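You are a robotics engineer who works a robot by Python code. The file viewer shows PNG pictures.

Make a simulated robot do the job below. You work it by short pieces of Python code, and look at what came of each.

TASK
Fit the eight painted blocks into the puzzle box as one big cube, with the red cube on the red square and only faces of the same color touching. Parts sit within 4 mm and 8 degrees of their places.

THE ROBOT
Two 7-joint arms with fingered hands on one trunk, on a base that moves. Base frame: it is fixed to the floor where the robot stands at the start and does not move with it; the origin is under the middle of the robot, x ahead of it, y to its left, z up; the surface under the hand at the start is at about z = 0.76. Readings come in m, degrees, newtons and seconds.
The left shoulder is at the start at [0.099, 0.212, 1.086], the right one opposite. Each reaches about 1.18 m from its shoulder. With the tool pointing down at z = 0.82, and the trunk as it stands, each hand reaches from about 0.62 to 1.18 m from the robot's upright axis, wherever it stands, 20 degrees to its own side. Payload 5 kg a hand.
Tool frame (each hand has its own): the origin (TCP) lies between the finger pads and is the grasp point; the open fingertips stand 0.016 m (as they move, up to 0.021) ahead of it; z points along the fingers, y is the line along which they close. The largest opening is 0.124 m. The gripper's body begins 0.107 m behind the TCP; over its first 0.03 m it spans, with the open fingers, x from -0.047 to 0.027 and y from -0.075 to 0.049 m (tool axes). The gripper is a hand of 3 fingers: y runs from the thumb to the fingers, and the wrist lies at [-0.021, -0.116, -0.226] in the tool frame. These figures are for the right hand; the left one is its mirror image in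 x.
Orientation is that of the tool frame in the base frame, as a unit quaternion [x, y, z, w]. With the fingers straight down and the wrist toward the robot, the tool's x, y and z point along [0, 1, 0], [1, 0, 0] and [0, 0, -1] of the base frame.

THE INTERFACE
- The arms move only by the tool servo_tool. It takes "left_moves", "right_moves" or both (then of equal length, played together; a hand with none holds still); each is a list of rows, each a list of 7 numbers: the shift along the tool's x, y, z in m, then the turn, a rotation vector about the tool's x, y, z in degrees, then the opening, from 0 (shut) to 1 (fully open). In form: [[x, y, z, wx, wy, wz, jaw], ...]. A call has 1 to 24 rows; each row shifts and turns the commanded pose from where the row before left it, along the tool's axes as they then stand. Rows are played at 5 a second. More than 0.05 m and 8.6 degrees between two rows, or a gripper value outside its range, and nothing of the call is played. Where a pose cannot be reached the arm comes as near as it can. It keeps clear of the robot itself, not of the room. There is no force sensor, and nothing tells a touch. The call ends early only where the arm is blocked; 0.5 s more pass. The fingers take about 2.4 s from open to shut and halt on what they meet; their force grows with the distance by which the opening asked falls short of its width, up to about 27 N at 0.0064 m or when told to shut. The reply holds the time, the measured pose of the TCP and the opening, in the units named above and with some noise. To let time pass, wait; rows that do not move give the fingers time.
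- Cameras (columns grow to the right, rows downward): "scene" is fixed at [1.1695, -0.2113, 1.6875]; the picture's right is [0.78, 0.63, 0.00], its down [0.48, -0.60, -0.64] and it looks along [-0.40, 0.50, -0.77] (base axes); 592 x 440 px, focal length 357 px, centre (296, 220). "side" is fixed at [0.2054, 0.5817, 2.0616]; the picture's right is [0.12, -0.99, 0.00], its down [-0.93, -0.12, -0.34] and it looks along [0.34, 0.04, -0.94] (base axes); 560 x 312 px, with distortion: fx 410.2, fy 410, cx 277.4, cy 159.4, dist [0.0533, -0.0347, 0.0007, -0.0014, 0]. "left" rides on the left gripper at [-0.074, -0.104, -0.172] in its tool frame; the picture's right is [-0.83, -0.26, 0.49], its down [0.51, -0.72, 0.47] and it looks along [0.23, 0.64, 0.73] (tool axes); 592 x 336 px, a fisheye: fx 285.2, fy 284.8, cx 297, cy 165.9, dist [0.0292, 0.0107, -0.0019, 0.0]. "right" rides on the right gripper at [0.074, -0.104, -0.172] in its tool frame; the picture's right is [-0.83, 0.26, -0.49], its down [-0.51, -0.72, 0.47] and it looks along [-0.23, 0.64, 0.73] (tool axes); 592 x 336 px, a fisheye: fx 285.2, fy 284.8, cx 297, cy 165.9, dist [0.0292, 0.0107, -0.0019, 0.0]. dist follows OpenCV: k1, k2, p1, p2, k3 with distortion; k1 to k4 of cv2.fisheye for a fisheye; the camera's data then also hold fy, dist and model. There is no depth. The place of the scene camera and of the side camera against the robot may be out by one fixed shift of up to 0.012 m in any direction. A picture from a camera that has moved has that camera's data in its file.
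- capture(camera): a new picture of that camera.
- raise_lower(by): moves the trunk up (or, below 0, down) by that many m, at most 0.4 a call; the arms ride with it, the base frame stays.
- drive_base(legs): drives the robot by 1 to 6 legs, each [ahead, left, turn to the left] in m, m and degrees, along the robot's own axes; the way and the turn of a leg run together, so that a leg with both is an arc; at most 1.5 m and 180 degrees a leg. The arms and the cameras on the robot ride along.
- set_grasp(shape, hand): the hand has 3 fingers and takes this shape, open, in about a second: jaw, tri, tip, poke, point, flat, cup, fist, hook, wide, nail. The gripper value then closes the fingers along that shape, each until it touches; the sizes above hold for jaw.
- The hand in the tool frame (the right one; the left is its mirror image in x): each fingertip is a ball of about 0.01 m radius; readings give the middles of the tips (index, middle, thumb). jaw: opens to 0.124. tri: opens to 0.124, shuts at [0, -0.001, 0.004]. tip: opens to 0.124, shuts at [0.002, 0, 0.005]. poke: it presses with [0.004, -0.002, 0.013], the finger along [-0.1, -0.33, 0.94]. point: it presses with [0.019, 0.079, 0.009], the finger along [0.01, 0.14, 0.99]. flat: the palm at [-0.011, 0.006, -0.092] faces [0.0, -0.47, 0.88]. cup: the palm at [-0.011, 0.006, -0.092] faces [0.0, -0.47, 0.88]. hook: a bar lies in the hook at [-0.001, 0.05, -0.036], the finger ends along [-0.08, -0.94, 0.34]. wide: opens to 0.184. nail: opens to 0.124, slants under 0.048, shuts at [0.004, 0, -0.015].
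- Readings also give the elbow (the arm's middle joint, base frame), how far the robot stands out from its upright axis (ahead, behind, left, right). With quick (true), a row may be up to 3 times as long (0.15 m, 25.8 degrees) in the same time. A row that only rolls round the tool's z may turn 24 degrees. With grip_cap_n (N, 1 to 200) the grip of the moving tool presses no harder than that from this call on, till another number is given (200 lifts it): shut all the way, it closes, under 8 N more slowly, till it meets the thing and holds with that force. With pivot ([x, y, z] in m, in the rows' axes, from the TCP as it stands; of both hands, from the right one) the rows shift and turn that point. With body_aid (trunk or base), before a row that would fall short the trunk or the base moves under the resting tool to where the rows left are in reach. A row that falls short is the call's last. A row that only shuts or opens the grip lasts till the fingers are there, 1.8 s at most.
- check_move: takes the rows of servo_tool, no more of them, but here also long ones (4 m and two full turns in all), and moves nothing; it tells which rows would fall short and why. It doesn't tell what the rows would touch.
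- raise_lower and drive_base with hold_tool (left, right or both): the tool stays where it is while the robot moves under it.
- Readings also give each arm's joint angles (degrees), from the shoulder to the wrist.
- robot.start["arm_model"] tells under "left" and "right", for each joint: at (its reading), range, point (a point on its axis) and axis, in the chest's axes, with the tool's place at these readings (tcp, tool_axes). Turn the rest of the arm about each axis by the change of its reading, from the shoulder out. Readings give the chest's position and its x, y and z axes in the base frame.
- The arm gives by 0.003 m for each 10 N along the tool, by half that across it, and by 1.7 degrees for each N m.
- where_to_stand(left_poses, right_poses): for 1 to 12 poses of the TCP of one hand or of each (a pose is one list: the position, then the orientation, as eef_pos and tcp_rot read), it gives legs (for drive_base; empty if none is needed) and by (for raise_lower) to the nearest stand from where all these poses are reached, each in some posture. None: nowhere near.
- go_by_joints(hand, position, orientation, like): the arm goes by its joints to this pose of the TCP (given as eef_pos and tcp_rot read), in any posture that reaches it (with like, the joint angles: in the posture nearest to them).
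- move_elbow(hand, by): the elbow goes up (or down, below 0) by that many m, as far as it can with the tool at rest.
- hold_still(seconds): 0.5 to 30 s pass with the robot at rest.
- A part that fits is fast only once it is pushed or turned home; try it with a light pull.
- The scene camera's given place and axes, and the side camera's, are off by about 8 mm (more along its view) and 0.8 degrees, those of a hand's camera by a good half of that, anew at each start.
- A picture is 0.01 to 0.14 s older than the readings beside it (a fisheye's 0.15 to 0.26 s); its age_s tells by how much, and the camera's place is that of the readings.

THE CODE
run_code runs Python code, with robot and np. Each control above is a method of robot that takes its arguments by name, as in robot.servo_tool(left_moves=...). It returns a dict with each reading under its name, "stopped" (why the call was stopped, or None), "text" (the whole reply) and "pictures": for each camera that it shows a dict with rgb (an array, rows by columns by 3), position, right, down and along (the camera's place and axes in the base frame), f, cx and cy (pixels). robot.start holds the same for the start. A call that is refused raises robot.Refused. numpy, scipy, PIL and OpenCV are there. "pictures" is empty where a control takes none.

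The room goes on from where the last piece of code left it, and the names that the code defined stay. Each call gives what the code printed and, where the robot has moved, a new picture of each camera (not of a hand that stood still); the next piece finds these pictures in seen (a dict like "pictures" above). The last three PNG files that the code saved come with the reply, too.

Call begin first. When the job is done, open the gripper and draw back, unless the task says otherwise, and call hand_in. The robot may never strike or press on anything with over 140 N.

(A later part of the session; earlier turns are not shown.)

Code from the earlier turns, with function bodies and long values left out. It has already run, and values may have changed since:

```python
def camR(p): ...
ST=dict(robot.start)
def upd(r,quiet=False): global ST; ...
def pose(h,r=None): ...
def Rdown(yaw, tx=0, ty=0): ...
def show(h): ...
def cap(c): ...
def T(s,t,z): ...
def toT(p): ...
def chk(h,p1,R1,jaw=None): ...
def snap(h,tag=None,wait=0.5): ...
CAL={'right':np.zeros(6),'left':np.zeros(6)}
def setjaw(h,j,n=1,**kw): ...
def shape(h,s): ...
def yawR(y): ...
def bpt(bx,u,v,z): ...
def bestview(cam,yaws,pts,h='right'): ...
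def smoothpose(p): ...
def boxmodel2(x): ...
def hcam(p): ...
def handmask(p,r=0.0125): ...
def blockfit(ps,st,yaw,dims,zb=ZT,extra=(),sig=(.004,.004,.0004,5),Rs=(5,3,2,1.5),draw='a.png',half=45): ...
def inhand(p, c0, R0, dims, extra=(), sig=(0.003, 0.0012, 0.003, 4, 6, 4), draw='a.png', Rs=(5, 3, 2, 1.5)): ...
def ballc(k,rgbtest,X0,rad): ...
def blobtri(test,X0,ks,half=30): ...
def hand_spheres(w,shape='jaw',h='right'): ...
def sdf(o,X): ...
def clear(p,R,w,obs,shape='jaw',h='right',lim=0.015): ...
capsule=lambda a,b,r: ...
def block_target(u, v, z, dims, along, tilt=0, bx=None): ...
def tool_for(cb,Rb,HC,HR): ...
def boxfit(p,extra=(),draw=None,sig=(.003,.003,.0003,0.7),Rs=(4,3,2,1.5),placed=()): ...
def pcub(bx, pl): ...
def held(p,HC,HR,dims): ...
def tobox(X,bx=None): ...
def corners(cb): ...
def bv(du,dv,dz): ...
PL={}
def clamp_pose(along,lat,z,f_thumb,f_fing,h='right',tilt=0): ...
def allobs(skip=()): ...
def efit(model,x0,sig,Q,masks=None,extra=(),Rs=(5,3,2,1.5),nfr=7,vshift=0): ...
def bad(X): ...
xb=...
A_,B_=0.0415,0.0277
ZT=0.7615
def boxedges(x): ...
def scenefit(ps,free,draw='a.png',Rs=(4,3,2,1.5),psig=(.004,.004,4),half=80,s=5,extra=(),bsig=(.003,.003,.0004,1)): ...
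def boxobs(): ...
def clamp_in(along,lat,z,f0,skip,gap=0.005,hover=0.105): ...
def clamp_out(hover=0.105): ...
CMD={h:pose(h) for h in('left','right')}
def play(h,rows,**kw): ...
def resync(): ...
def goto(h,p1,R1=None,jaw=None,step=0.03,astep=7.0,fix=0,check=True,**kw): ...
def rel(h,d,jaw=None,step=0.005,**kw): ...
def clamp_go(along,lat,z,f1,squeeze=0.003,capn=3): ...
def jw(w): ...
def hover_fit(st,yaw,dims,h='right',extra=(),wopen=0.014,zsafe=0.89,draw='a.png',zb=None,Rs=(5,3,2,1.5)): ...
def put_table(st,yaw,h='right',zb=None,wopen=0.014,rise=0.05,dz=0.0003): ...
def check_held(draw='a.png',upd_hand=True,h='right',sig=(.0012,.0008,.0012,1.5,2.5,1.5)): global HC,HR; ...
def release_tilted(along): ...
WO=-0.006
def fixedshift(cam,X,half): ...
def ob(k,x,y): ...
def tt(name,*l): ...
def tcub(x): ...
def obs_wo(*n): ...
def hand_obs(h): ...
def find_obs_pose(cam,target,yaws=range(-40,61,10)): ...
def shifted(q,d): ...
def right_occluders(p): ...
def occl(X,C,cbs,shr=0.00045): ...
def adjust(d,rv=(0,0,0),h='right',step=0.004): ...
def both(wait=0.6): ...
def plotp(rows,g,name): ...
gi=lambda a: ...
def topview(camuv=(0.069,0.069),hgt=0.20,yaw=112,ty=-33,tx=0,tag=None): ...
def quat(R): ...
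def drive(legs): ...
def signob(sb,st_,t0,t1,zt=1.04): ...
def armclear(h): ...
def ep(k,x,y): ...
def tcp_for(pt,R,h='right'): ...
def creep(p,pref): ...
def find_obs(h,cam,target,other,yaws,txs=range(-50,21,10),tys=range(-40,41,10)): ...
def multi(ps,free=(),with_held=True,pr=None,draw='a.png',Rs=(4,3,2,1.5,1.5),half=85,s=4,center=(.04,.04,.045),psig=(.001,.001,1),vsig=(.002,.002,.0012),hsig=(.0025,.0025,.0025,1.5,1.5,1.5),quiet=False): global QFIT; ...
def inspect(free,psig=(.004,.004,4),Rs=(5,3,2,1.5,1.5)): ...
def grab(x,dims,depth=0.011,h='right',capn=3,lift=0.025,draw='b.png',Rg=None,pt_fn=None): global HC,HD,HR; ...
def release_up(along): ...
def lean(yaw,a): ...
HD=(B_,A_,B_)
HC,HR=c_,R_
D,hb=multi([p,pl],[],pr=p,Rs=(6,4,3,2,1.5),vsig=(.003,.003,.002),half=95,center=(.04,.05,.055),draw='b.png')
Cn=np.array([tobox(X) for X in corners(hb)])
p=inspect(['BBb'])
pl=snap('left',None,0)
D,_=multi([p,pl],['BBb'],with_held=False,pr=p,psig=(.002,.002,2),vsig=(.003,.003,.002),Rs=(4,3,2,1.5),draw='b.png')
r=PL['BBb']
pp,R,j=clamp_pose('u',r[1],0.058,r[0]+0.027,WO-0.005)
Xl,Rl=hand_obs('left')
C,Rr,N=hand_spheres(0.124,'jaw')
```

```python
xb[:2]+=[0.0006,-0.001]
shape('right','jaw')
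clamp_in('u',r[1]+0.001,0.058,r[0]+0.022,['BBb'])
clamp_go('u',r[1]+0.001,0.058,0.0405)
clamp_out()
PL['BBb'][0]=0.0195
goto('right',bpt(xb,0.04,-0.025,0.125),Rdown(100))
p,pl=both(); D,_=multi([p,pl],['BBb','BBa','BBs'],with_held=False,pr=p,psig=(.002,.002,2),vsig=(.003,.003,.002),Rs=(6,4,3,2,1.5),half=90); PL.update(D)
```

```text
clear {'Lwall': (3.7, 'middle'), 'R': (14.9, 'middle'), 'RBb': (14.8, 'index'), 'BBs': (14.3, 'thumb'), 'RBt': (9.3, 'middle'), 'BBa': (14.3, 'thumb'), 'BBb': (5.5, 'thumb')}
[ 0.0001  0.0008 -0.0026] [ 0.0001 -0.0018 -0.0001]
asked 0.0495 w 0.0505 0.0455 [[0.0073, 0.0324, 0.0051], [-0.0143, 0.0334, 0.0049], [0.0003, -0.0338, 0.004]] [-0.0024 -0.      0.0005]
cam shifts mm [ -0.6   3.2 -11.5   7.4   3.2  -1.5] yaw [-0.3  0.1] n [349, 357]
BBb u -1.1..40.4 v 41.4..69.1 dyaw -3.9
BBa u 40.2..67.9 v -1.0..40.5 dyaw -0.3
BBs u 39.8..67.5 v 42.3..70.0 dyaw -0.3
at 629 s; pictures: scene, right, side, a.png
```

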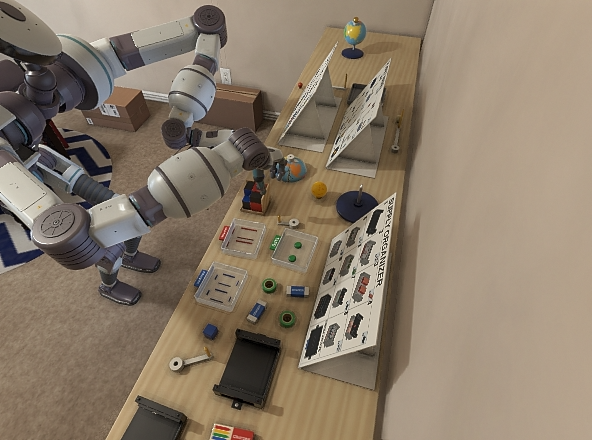

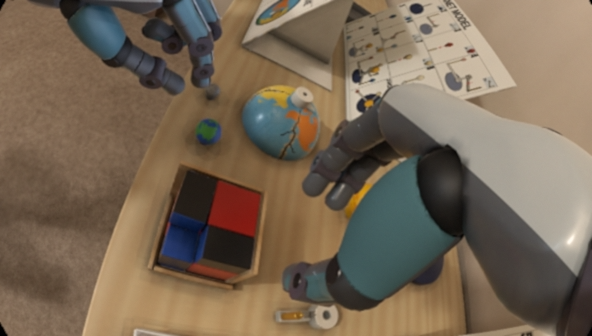

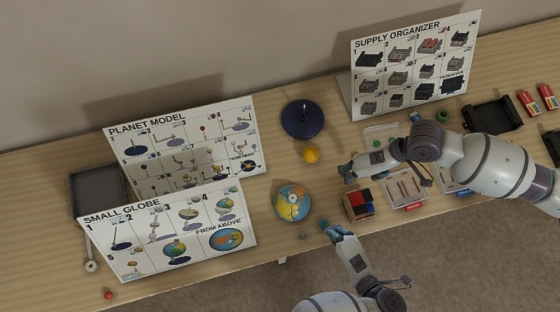

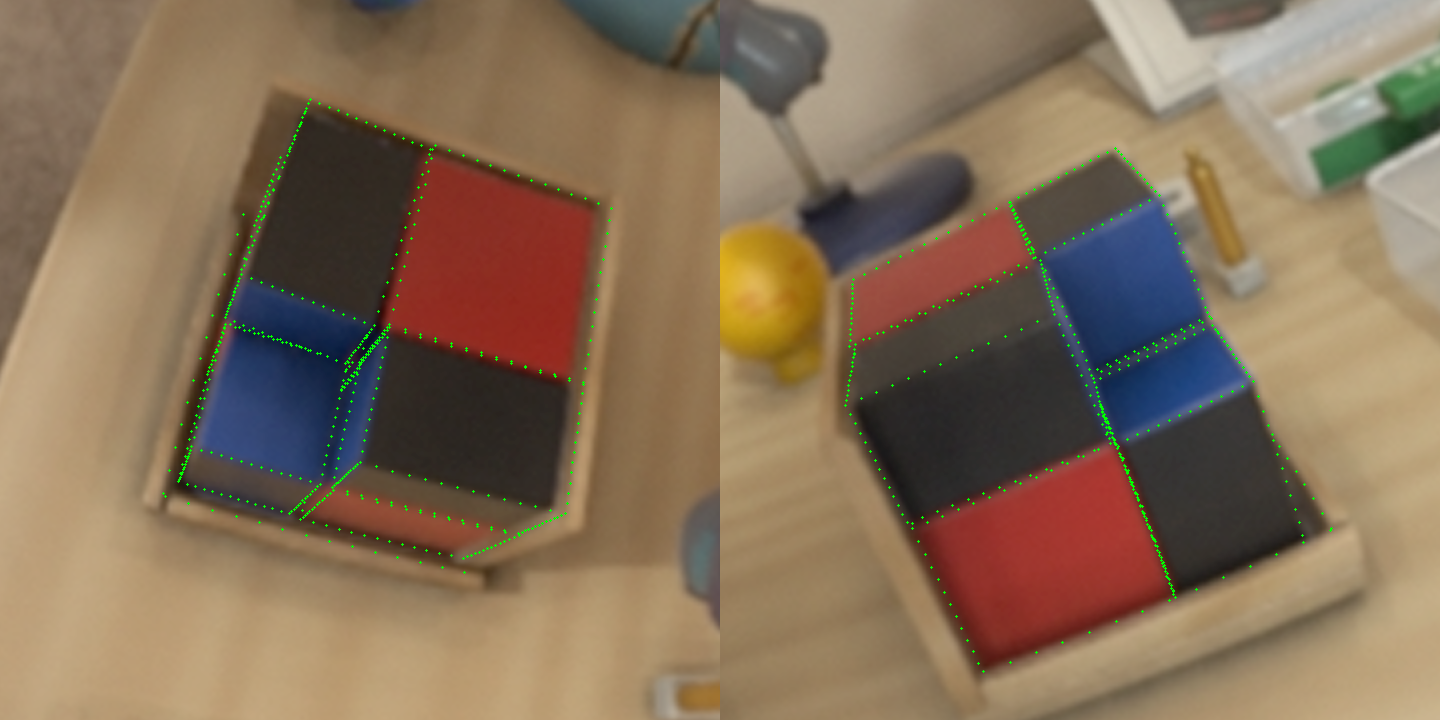

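```python
PL['BBb']=np.array([0.0195,0.0555,0.0418,0,A_,B_,B_]); PL['BBa']=np.array([0.0545,0.0194,0.0418,0,B_,A_,B_]); PL['BBs']=np.array([0.0544,0.0549,0,0,B_,B_,A_]); PL['RBt']=np.array([0.0194,0.0194,0.0418,0,A_,A_,B_])
CAL['left'][:3]+=camR(pl).T@np.array([0.003,0.0005,-0.0005])
D,_=multi([p,pl],['BBb','BBa','BBs','RBb','RBa'],with_held=False,pr=p,psig=(.001,.001,1.5),vsig=(.002,.002,.0008),Rs=(3,2,2,1.5,1.5),half=80,s=5)
```

```text
cam shifts mm [ 0.4  0.5 -1.5  2.9  1.5 -0.2] yaw [ 0.1 -0.2] n [353, 397]
BBb u -1.6..39.9 v 40.8..68.5 dyaw -0.8
BBa u 40.8..68.5 v -1.8..39.7 dyaw 1.2
BBs u 40.5..68.2 v 41.8..69.5 dyaw -0.6
RBb u -0.2..41.3 v 40.9..68.6 dyaw -2.8
RBa u 39.8..67.5 v -2.0..39.5 dyaw 0.3
at 629 s; pictures: a.png
```

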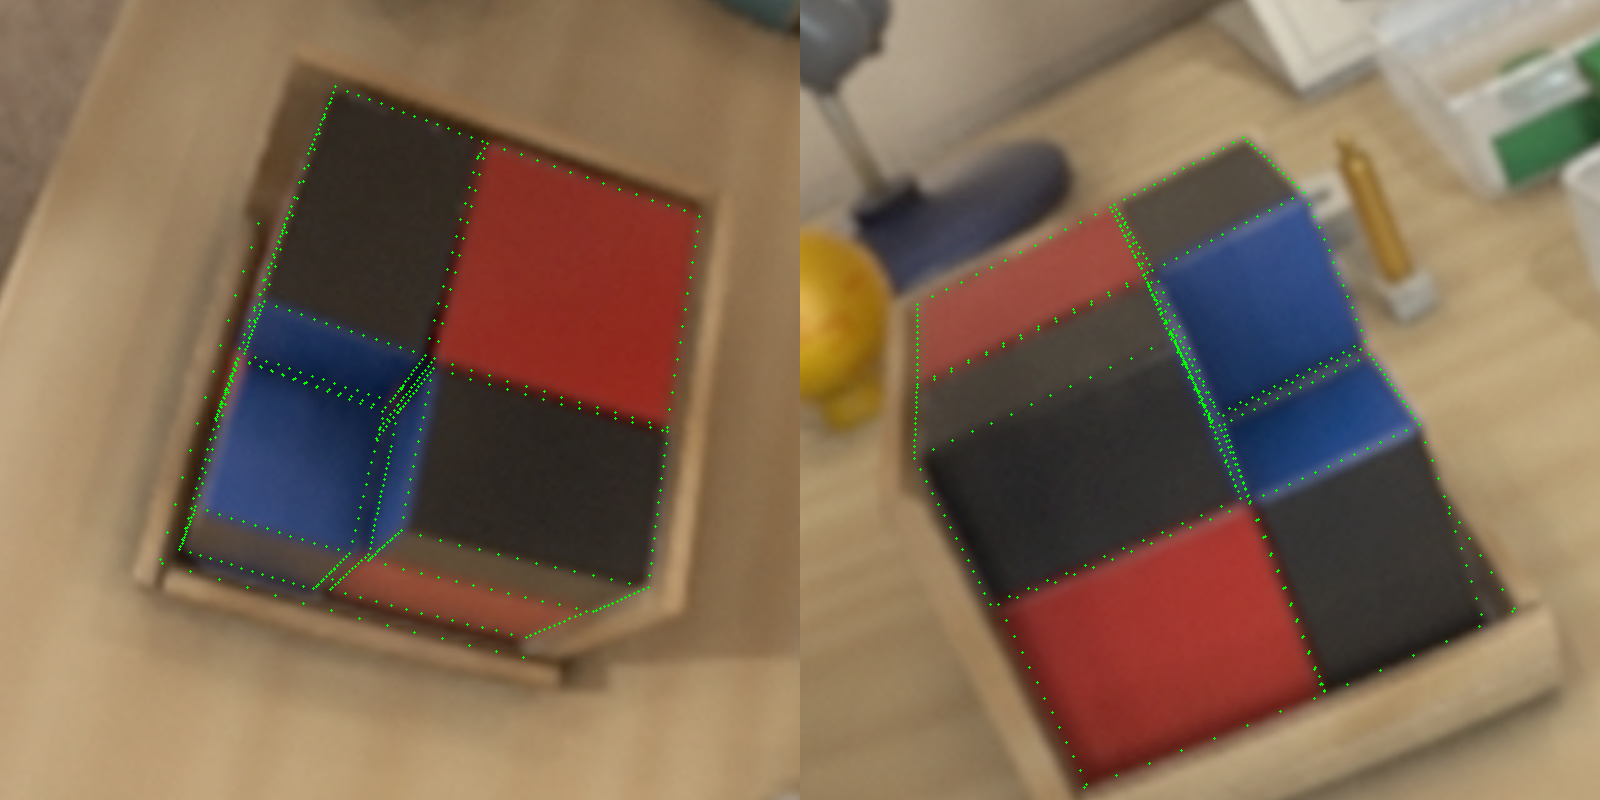

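```python
import inspect as _insp
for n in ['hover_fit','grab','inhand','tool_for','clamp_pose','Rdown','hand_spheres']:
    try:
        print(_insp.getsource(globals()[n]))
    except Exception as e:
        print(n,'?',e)
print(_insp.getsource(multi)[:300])
p=cap('scene'); 
from PIL import Image
Image.fromarray(p['rgb']).resize((1184,880),Image.LANCZOS).save('sc.png')
show('right'); show('left')
```

```text
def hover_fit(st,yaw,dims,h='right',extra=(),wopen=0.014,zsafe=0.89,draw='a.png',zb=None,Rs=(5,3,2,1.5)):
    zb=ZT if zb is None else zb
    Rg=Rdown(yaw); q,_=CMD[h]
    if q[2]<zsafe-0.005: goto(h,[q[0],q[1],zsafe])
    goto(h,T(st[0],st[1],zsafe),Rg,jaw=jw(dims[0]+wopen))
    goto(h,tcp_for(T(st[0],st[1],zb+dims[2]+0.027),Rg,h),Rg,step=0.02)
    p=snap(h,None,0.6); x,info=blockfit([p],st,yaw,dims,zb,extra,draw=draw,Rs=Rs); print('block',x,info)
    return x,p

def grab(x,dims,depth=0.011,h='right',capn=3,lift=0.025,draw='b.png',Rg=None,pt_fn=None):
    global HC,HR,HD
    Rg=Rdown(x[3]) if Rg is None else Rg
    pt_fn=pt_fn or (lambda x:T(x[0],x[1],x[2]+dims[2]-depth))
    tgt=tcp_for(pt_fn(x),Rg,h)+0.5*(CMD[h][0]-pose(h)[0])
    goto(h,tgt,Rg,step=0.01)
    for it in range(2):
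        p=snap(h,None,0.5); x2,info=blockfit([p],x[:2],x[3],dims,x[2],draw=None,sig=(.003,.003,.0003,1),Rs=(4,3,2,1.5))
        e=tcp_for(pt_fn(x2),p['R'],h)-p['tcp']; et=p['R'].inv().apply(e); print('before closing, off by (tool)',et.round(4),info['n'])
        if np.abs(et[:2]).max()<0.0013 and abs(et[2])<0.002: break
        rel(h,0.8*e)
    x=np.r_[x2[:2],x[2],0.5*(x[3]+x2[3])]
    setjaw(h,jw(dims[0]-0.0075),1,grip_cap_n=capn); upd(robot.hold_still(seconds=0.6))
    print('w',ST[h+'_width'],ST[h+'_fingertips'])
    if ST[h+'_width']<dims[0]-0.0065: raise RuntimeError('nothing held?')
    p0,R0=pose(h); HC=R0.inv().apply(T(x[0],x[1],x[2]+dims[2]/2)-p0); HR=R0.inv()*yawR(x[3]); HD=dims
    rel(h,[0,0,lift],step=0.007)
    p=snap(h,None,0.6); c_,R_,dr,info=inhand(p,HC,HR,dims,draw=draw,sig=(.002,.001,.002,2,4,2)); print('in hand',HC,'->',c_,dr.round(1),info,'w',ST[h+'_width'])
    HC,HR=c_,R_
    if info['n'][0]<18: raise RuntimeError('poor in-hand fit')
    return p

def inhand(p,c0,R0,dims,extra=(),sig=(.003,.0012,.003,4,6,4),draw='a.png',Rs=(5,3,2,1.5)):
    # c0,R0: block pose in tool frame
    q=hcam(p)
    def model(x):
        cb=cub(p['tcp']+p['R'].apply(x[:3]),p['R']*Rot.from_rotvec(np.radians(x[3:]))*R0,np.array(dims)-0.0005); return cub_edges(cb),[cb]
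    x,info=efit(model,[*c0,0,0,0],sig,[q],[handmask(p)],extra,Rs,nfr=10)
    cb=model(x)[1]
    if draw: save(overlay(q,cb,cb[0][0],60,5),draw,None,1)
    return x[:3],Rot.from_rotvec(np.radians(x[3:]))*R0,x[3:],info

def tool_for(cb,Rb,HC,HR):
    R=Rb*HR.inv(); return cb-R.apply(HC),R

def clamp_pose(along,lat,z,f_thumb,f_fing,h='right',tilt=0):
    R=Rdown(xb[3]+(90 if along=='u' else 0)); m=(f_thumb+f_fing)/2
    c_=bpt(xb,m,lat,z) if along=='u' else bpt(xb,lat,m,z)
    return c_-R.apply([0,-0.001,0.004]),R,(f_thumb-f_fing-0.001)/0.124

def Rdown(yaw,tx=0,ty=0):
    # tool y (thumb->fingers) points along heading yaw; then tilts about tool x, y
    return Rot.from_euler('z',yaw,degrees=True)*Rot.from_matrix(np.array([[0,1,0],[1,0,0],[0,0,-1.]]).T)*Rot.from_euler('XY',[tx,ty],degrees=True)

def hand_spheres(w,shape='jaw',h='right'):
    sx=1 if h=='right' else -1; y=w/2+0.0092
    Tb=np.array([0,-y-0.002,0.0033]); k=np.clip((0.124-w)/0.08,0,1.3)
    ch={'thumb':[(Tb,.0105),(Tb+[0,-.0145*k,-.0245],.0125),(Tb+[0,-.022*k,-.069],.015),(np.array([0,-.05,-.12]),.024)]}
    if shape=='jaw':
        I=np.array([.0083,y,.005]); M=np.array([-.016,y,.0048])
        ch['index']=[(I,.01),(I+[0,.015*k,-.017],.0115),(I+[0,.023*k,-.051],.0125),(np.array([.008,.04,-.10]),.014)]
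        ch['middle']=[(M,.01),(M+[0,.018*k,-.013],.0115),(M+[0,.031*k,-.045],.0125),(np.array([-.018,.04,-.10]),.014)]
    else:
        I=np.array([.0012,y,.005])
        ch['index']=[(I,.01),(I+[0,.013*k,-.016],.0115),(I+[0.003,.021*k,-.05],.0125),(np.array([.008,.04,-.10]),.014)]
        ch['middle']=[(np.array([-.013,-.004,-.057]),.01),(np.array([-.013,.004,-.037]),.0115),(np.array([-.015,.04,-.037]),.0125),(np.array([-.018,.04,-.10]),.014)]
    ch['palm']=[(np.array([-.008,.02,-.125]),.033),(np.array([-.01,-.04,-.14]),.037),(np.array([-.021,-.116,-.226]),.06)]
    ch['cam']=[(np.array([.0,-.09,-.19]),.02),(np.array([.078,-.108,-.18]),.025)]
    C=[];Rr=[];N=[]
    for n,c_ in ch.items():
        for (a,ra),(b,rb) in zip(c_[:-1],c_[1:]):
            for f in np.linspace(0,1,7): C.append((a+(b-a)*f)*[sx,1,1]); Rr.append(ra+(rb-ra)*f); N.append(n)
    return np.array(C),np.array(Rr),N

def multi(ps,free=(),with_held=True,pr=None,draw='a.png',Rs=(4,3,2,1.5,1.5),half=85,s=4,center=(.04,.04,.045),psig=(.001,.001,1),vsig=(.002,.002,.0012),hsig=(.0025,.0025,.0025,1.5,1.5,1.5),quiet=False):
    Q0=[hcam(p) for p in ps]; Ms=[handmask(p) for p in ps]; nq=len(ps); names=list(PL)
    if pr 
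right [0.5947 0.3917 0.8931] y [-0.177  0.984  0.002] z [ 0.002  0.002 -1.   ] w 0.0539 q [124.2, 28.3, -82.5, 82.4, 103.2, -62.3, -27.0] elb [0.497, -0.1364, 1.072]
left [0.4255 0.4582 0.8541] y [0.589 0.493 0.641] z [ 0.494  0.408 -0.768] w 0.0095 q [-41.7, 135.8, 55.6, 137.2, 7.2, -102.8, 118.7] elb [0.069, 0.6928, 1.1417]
at 629 s; pictures: sc.png
```

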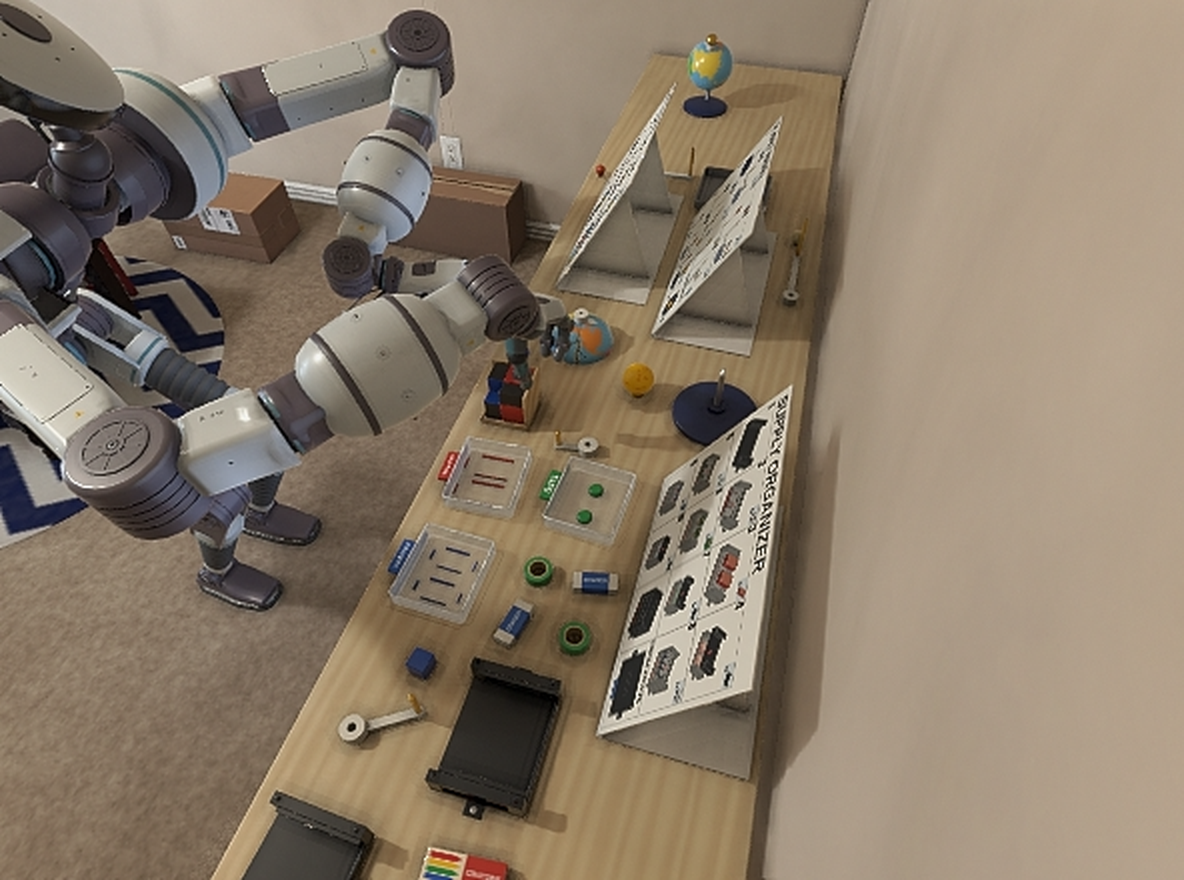

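```python
st=(0.6861,-0.3271)
for yaw in (13.3,103.3):
    Rg=Rdown(yaw); pg=tcp_for(T(st[0],st[1],ZT+B_-0.007),Rg,'right')
    print(yaw,clear(pg,Rg,B_+0.014,obs_wo('blkB'),'tip',lim=0.03))
    print(chk('right',T(st[0],st[1],0.90),Rg,0.4)[:300])
    print(chk('right',pg,Rg,0.4)[:300])
print(toT(pose('right')[0]))
```

```text
13.3 {'table': (9.7, 'index'), 'pin2': (26.3, 'middle'), 'blacktray': (13.5, 'index')}
every row is in reach
right fingertips at the last pose, as now bent (base frame): [[0.791, -0.03, 0.896], [0.797, -0.052, 0.896], [0.72, -0.056, 0.897]]
every row is in reach
right fingertips at the last pose, as now bent (base frame): [[0.791, -0.027, 0.782], [0.797, -0.049, 0.782], [0.72, -0.053, 0.783]]
103.3 {'table': (9.7, 'index'), 'pin2': (18.1, 'thumb'), 'hub2': (22.9, 'thumb'), 'erasertray': (13.7, 'index')}
every row is in reach
right fingertips at the last pose, as now bent (base frame): [[0.741, -0.012, 0.896], [0.763, -0.006, 0.896], [0.767, -0.083, 0.897]]
every row is in reach
right fingertips at the last pose, as now bent (base frame): [[0.738, -0.012, 0.782], [0.76, -0.006, 0.782], [0.763, -0.083, 0.783]]
[0.6981 0.1404 0.8931]
at 629 s; pictures: scene, side
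```

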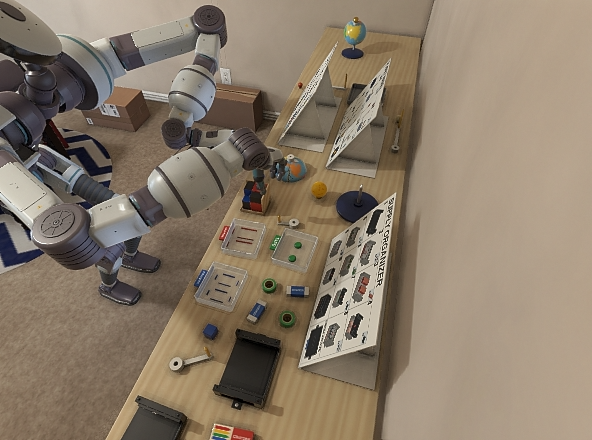

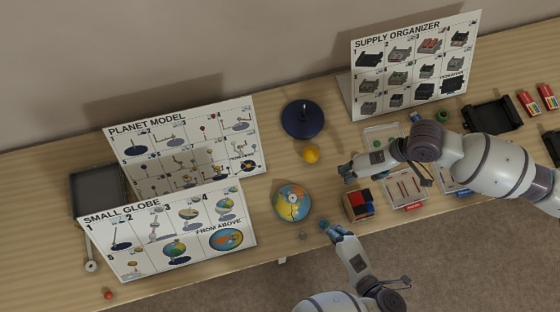

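```python
q,_=CMD['right']; goto('right',[q[0],q[1],0.915])
goto('right',T(0.68,-0.05,0.915),Rdown(55)); print(armclear('right'))
shape('right','tip')
x,p=hover_fit(st,13.3,(B_,B_,B_),zsafe=0.91); show('right'); print(armclear('right'))
```

```text
({}, array([ 0.303, -0.466,  1.111]))
block [ 0.6858 -0.3277  0.7614 14.3483] {'rms': 0.25, 'n': [46], 'sh': [[0.0, 0.0]]}
right [ 0.7589 -0.0464  0.8214] y [0.974 0.226 0.004] z [ 0.004 -0.001 -1.   ] w 0.0444 q [126.1, 68.0, -94.8, 102.2, 60.0, -60.0, 52.7] elb [0.3793, -0.4421, 1.0844]
({}, array([ 0.186, -0.552,  1.084]))
at 637 s; pictures: scene, right, side, a.png
```

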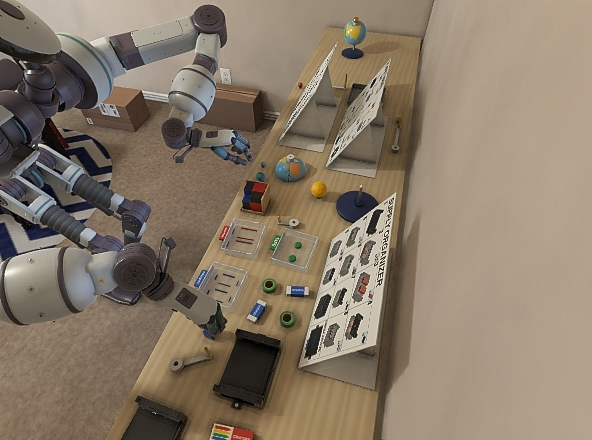

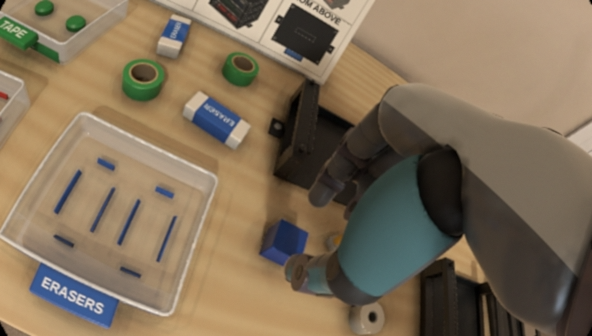

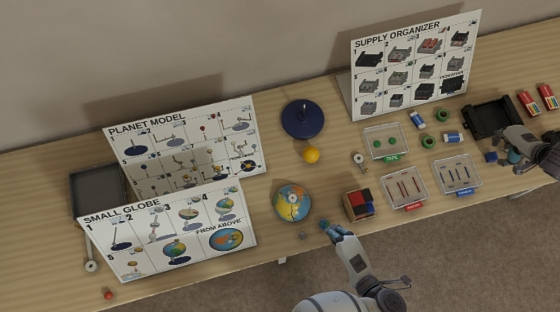

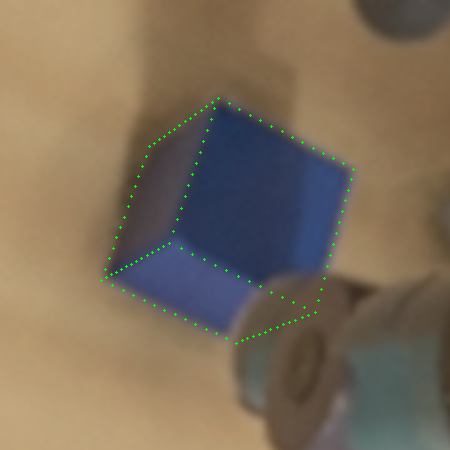

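```python
p=grab(x,(B_,B_,B_),depth=0.0065)
```

```text
before closing, off by (tool) [-0.0024  0.0004 -0.0001] [52]
before closing, off by (tool) [ 0.0004  0.0003 -0.0009] [50]
w 0.0235 [[0.0014, 0.0215, 0.0048], [-0.0129, -0.0036, -0.0636], [0.0004, -0.0241, 0.0035]]
in hand [ 0.0011 -0.0004  0.0106] -> [ 0.0005 -0.0002  0.0124] [ 0.1 -0.5  0.2] {'rms': 0.18, 'n': [48], 'sh': [[0.0, 0.0]]} w 0.0235
at 644 s; pictures: scene, right, side, b.png
```

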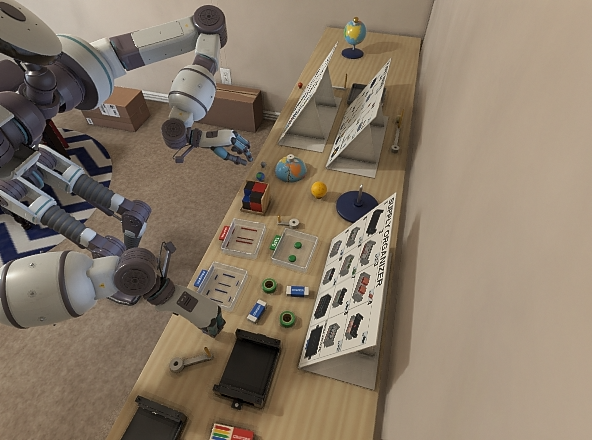

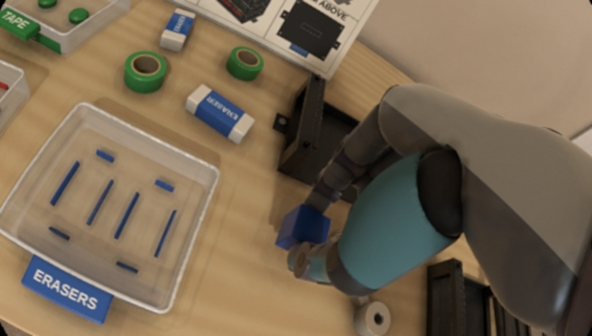

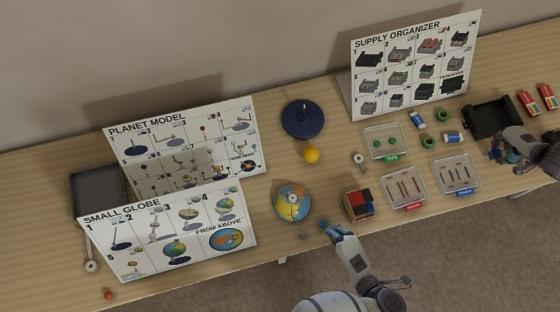

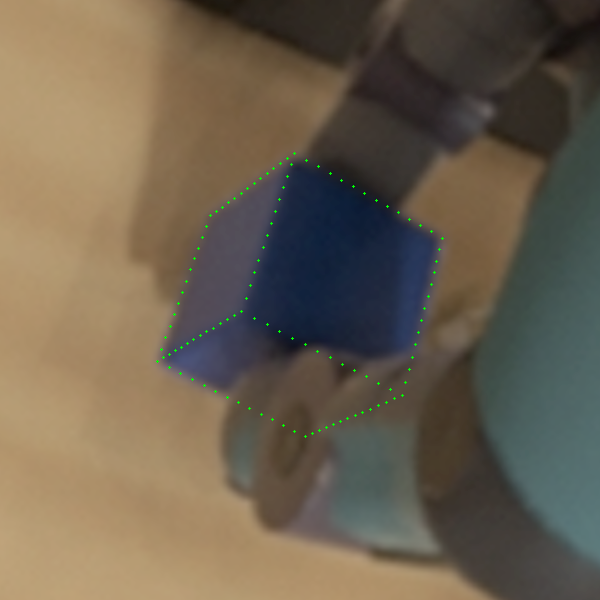

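```python
q,_=CMD['right']; goto('right',[q[0],q[1],0.915],step=0.015)
Rb=yawR(xb[3]+90)
cb=bpt(xb,0.0562,0.0562,0.082+B_/2); pt,Rt=tool_for(cb,Rb,HC,HR)
print(toT(pt),clear(pt,Rt,0.026,allobs(),'tip',lim=0.03))
Xl,Rl=hand_obs('left'); C,Rr,N=hand_spheres(0.03,'tip'); print('to left',(np.linalg.norm((pt+Rt.apply(C))[:,None]-Xl[None],axis=2)-Rr[:,None]-Rl[None]).min())
goto('right',T(0.66,-0.08,0.915),Rdown(60),step=0.025,astep=5)
goto('right',[pt[0],pt[1],0.915],Rt,step=0.025,astep=5)
print(goto('right',pt,Rt,step=0.012)); print(armclear('right'),ST['right_width'])
p,pl=both()
c_,R_,dr,info=inhand(p,HC,HR,HD,draw='b.png',sig=(.002,.001,.002,2,4,2)); print(HC,c_,dr,info)
D,hb=multi([p,pl],[],pr=p,Rs=(3,2,2,1.5),vsig=(.002,.002,.0008),center=(.045,.045,.06))
```

```text
[0.6185 0.1237 0.8778] {'RBt': (27.7, 'index'), 'BBa': (28.3, 'index'), 'BBb': (23.7, 'index')}
to left 0.07502914547045206
[ 0.0007 -0.0002 -0.0027]
({}, array([ 0.39 , -0.354,  1.067])) 0.0234
[ 0.0005 -0.0002  0.0124] [ 0.0008 -0.0004  0.0123] [-0.3086  1.669  -1.6701] {'rms': 0.25, 'n': [49], 'sh': [[0.0, 0.0]]}
cam shifts mm [-0.   0.8 -0.3  3.   1.7 -0.6] yaw [0.2 0.4] n [232, 490]
held bottom [[70.3, 41.7, 79.7], [71.2, 69.4, 80.0], [42.7, 42.5, 80.0], [43.5, 70.2, 80.2]] centre [57.  55.8 93.8]
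at 654 s; pictures: scene, right, side, b.png, a.png
```

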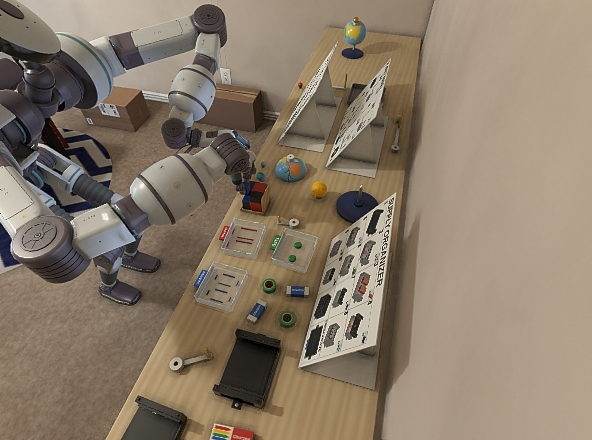

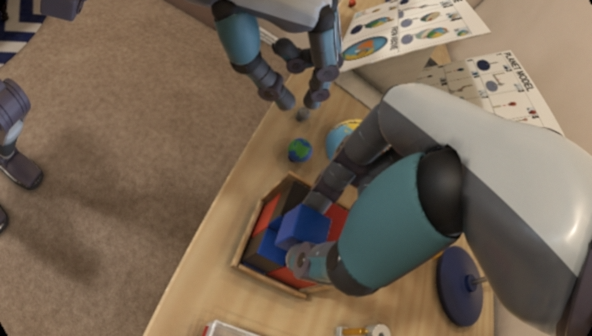

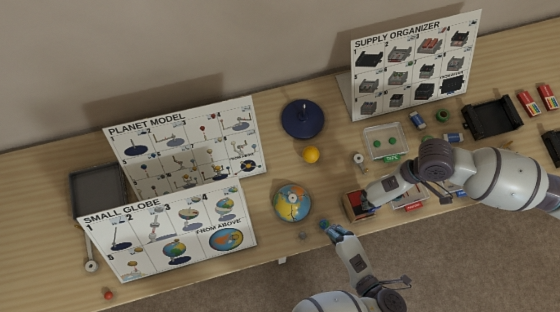

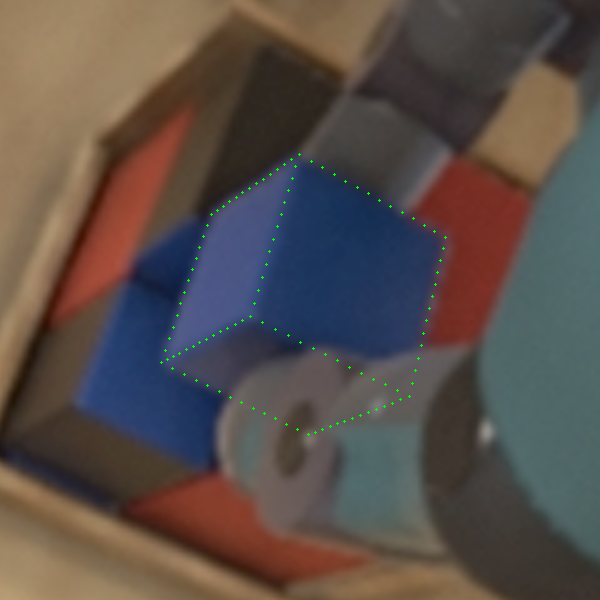

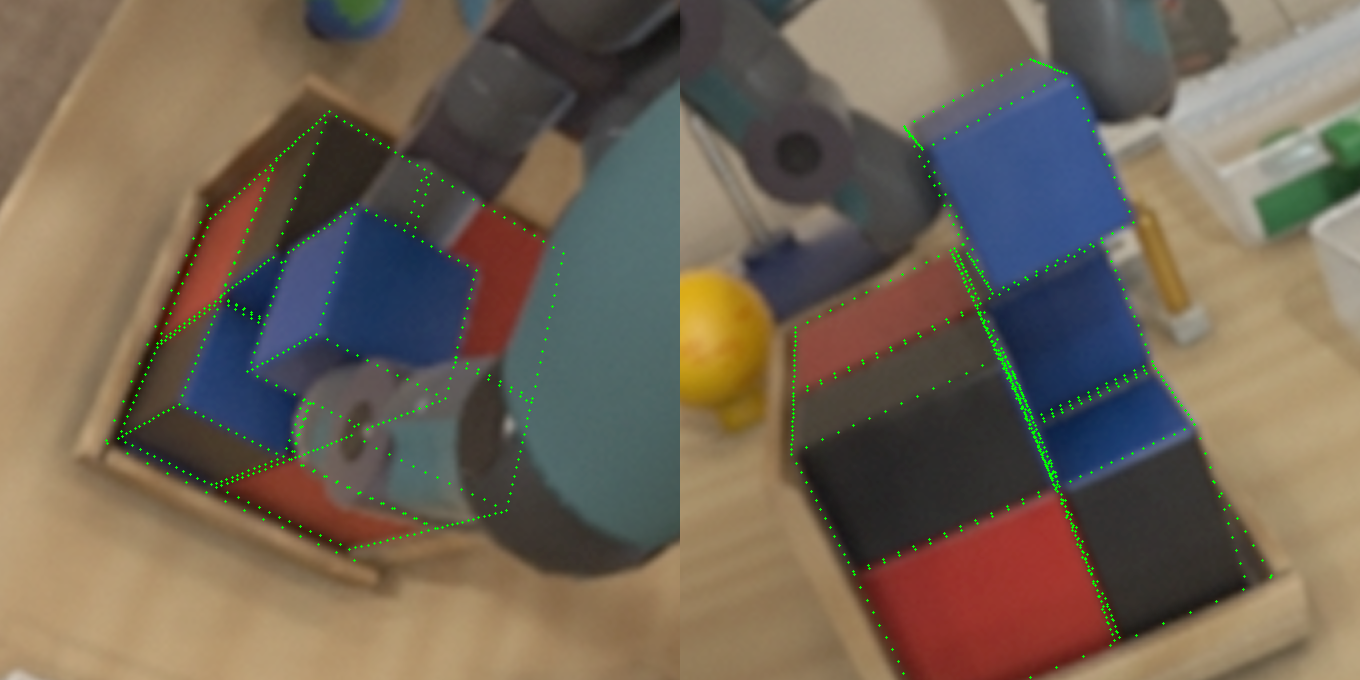

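```python
HC,HR=c_,R_
adjust(bv(-0.0008,0.0005,-0.007),(0,0,-1.7))
p,pl=both()
D,hb=multi([p,pl],[],pr=p,Rs=(3,2,2,1.5),vsig=(.002,.002,.0008),center=(.045,.045,.06))
```

```text
cam shifts mm [ 0.3  0.4 -0.8  2.9  1.8 -0.5] yaw [0.2 0.5] n [225, 457]
held bottom [[70.2, 43.1, 73.4], [70.5, 70.8, 73.6], [42.5, 43.4, 73.5], [42.8, 71.1, 73.8]] centre [56.6 56.9 87.4]
at 655 s; pictures: scene, right, side, a.png
```

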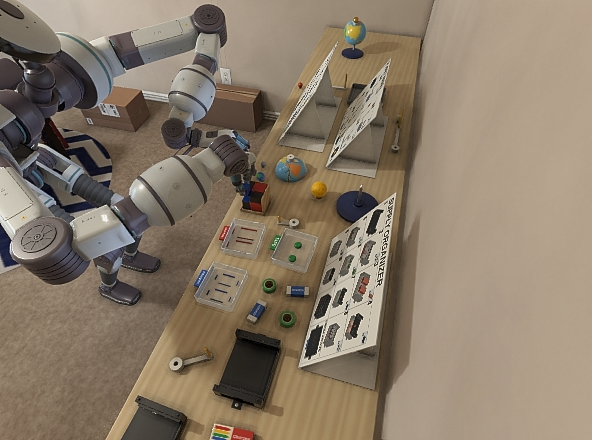

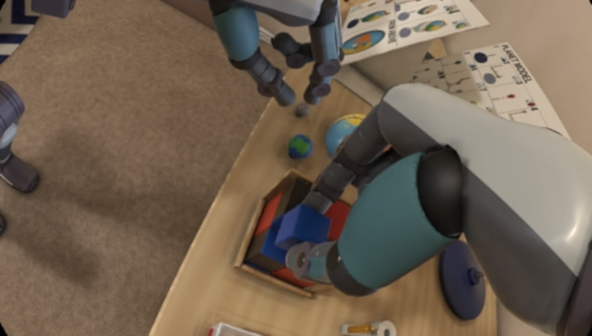

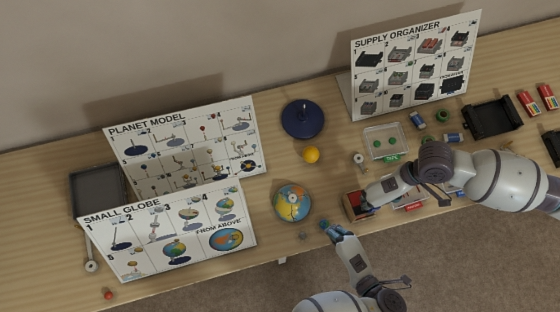

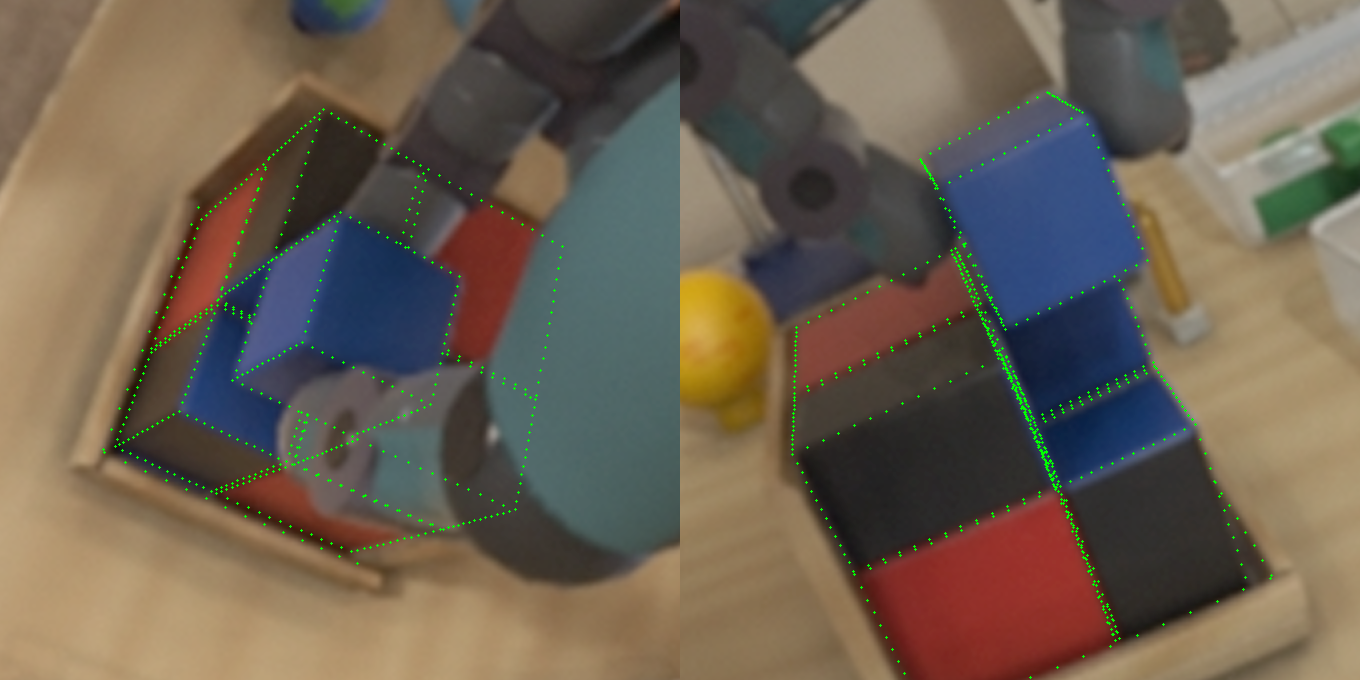

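```python
print(rel('right',bv(-0.0003,-0.0006,-0.010),step=0.003))
p,pl=both()
D,hb=multi([p,pl],[],pr=p,Rs=(3,2,2,1.5),vsig=(.002,.002,.0008),center=(.045,.045,.06))
print('index ball',tobox(p['tcp']+p['R'].apply(p['tips'][0]))*1000,'thumb',tobox(p['tcp']+p['R'].apply(p['tips'][2]))*1000)
```

```text
[ 0.0009 -0.0004 -0.01  ]
cam shifts mm [-0.9  0.5 -0.1  3.   2.  -0.5] yaw [0.4 0.8] n [212, 420]
held bottom [[70.3, 43.6, 64.0], [70.6, 71.3, 64.4], [42.6, 43.8, 64.5], [42.9, 71.5, 64.9]] centre [56.8 57.4 78.3]
index ball [34.923  56.5195 85.2497] thumb [80.5303 56.6141 86.6697]
at 657 s; pictures: scene, right, side, a.png
```

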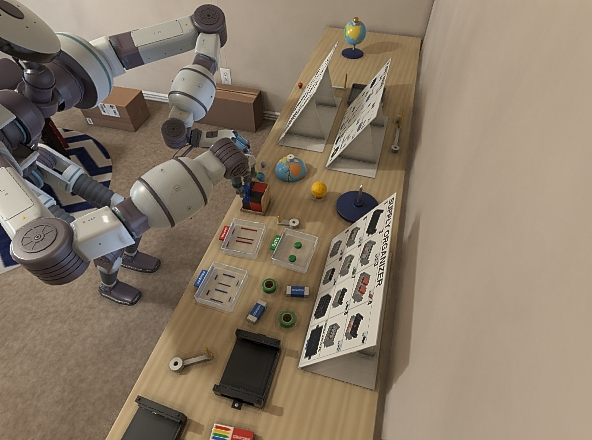

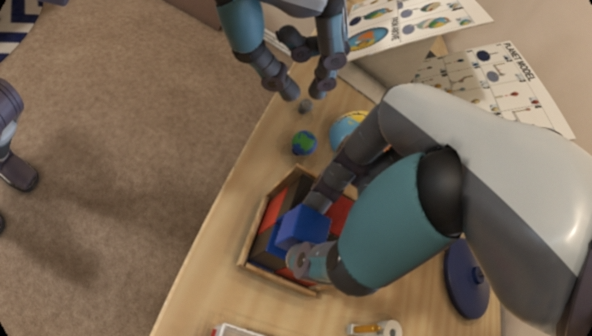

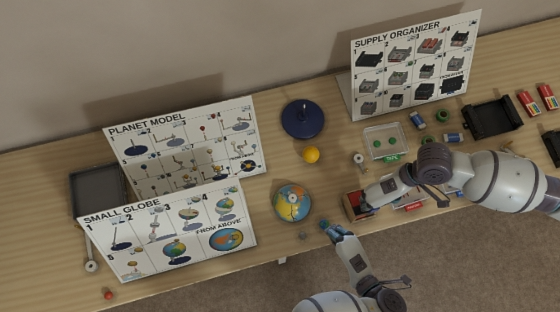

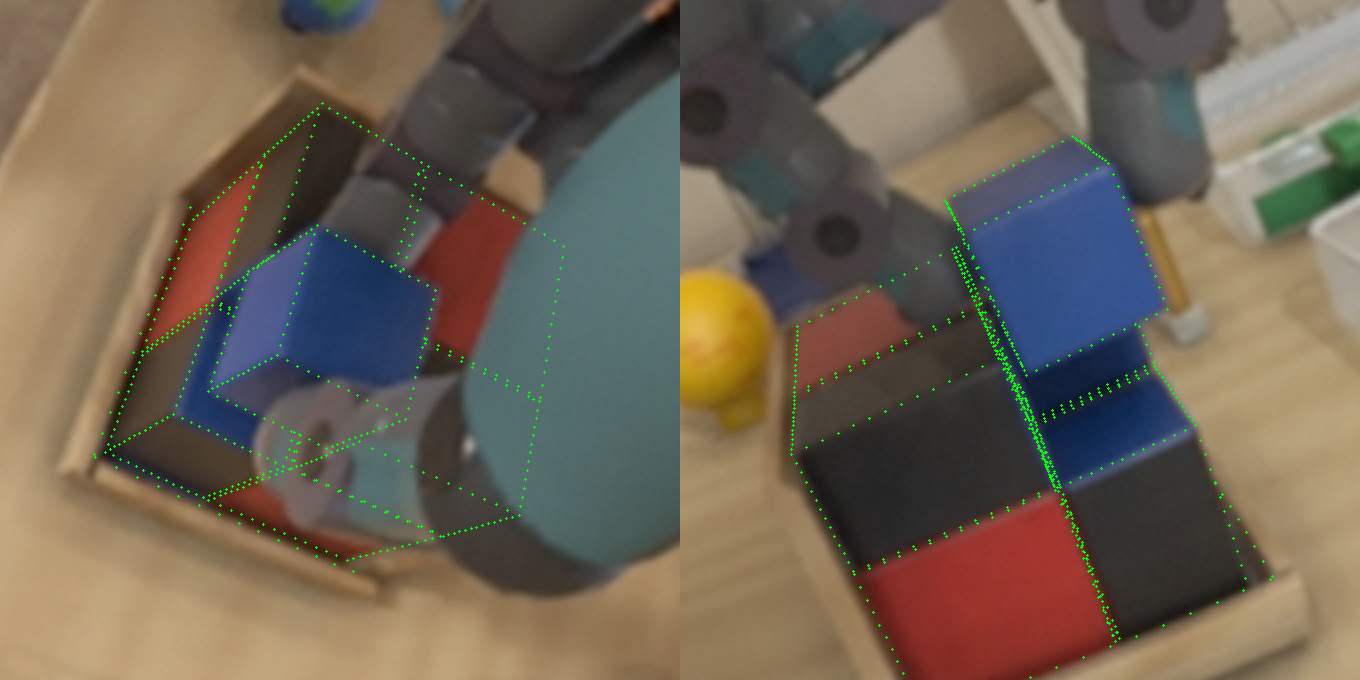

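```python
print(rel('right',bv(-0.0009,-0.0017,-0.0048),step=0.002))
p,pl=both()
D,hb=multi([p,pl],[],pr=p,Rs=(3,2,2,1.5),vsig=(.002,.002,.0008),center=(.045,.045,.06))
print('index ball',tobox(p['tcp']+p['R'].apply(p['tips'][0]))*1000,'thumb',tobox(p['tcp']+p['R'].apply(p['tips'][2]))*1000)
```

```text
[ 0.0005  0.0005 -0.0046]
cam shifts mm [-1.   1.4 -0.6  2.6  1.1 -0.1] yaw [ 0.4 -0.1] n [214, 431]
held bottom [[69.8, 42.7, 58.8], [69.8, 70.4, 59.2], [42.1, 42.6, 59.0], [42.1, 70.3, 59.4]] centre [56.1 56.3 72.9]
index ball [34.6106 55.7305 80.2497] thumb [80.2179 55.8252 81.6697]
at 659 s; pictures: scene, right, side, a.png
```

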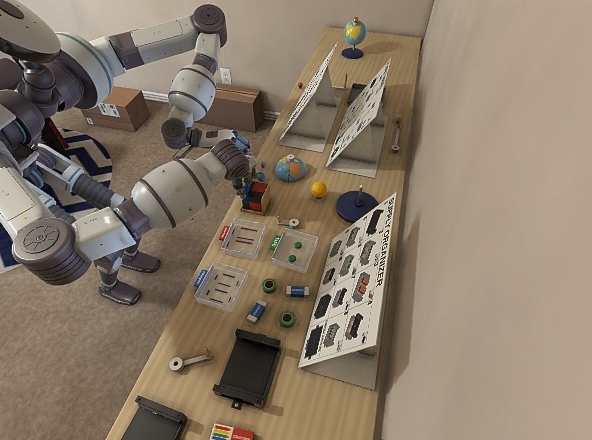

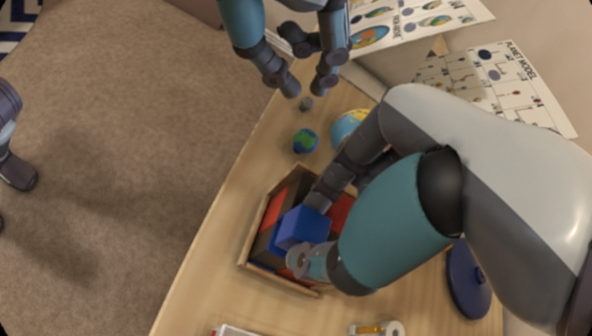

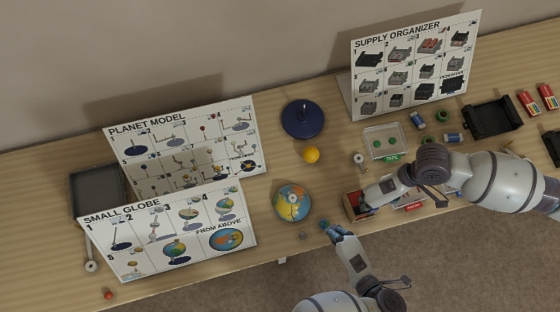

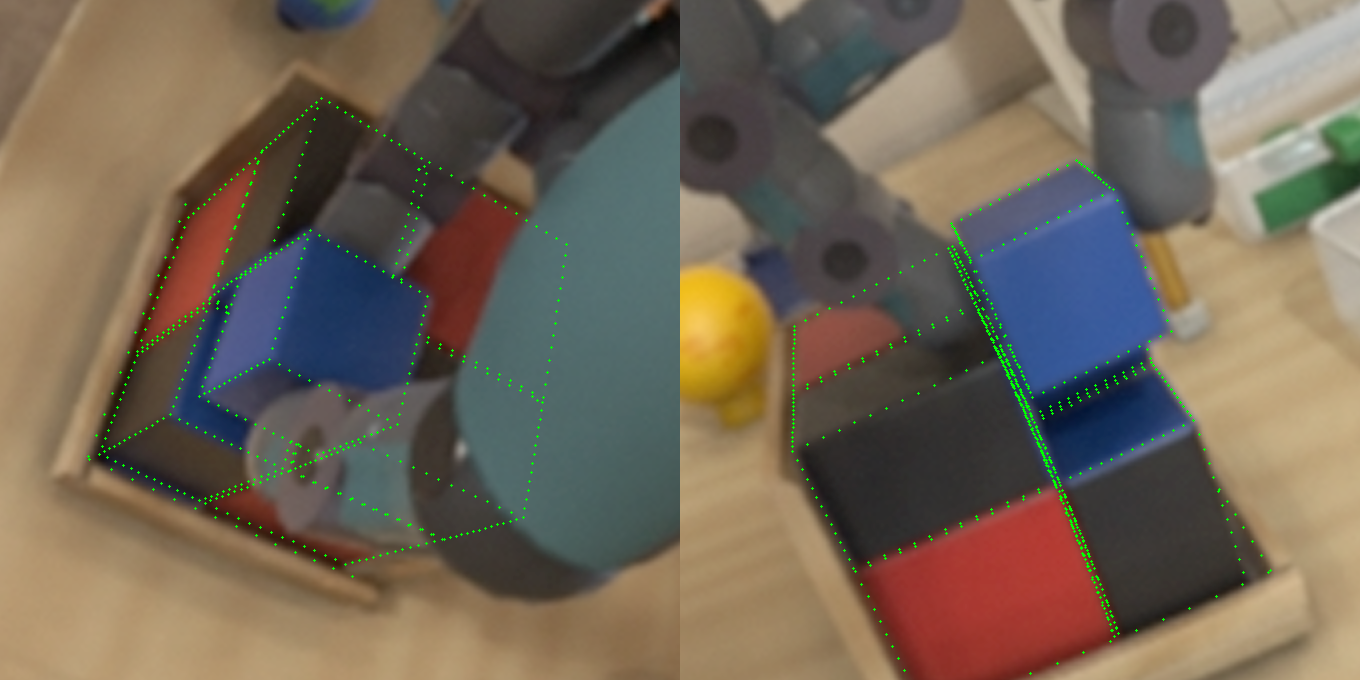

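```python
print(rel('right',bv(-0.0003,-0.0005,-0.0005),step=0.002))
setjaw('right',jw(0.034),1); upd(robot.hold_still(seconds=0.8)); print(ST['right_width'],ST['right_fingertips'])
p,pl=both()
PL['B']=np.array([0.0555,0.0555,0.0418,0,B_,B_,B_])
D,_=multi([p,pl],['B'],with_held=False,pr=p,Rs=(3,2,2,1.5),vsig=(.002,.002,.0008),psig=(.002,.002,2),center=(.045,.045,.06))
```

```text
[ 0.0008 -0.0004 -0.0005]
0.0348 [[0.0024, 0.0262, 0.0049], [-0.0129, -0.0036, -0.0636], [-0.001, -0.0296, 0.0047]]
cam shifts mm [-0.6  0.1 -0.5  3.   2.6 -0.5] yaw [0.2 1.2] n [217, 401]
B u 41.1..68.8 v 41.3..69.0 dyaw 0.7
at 662 s; pictures: scene, right, side, a.png
```

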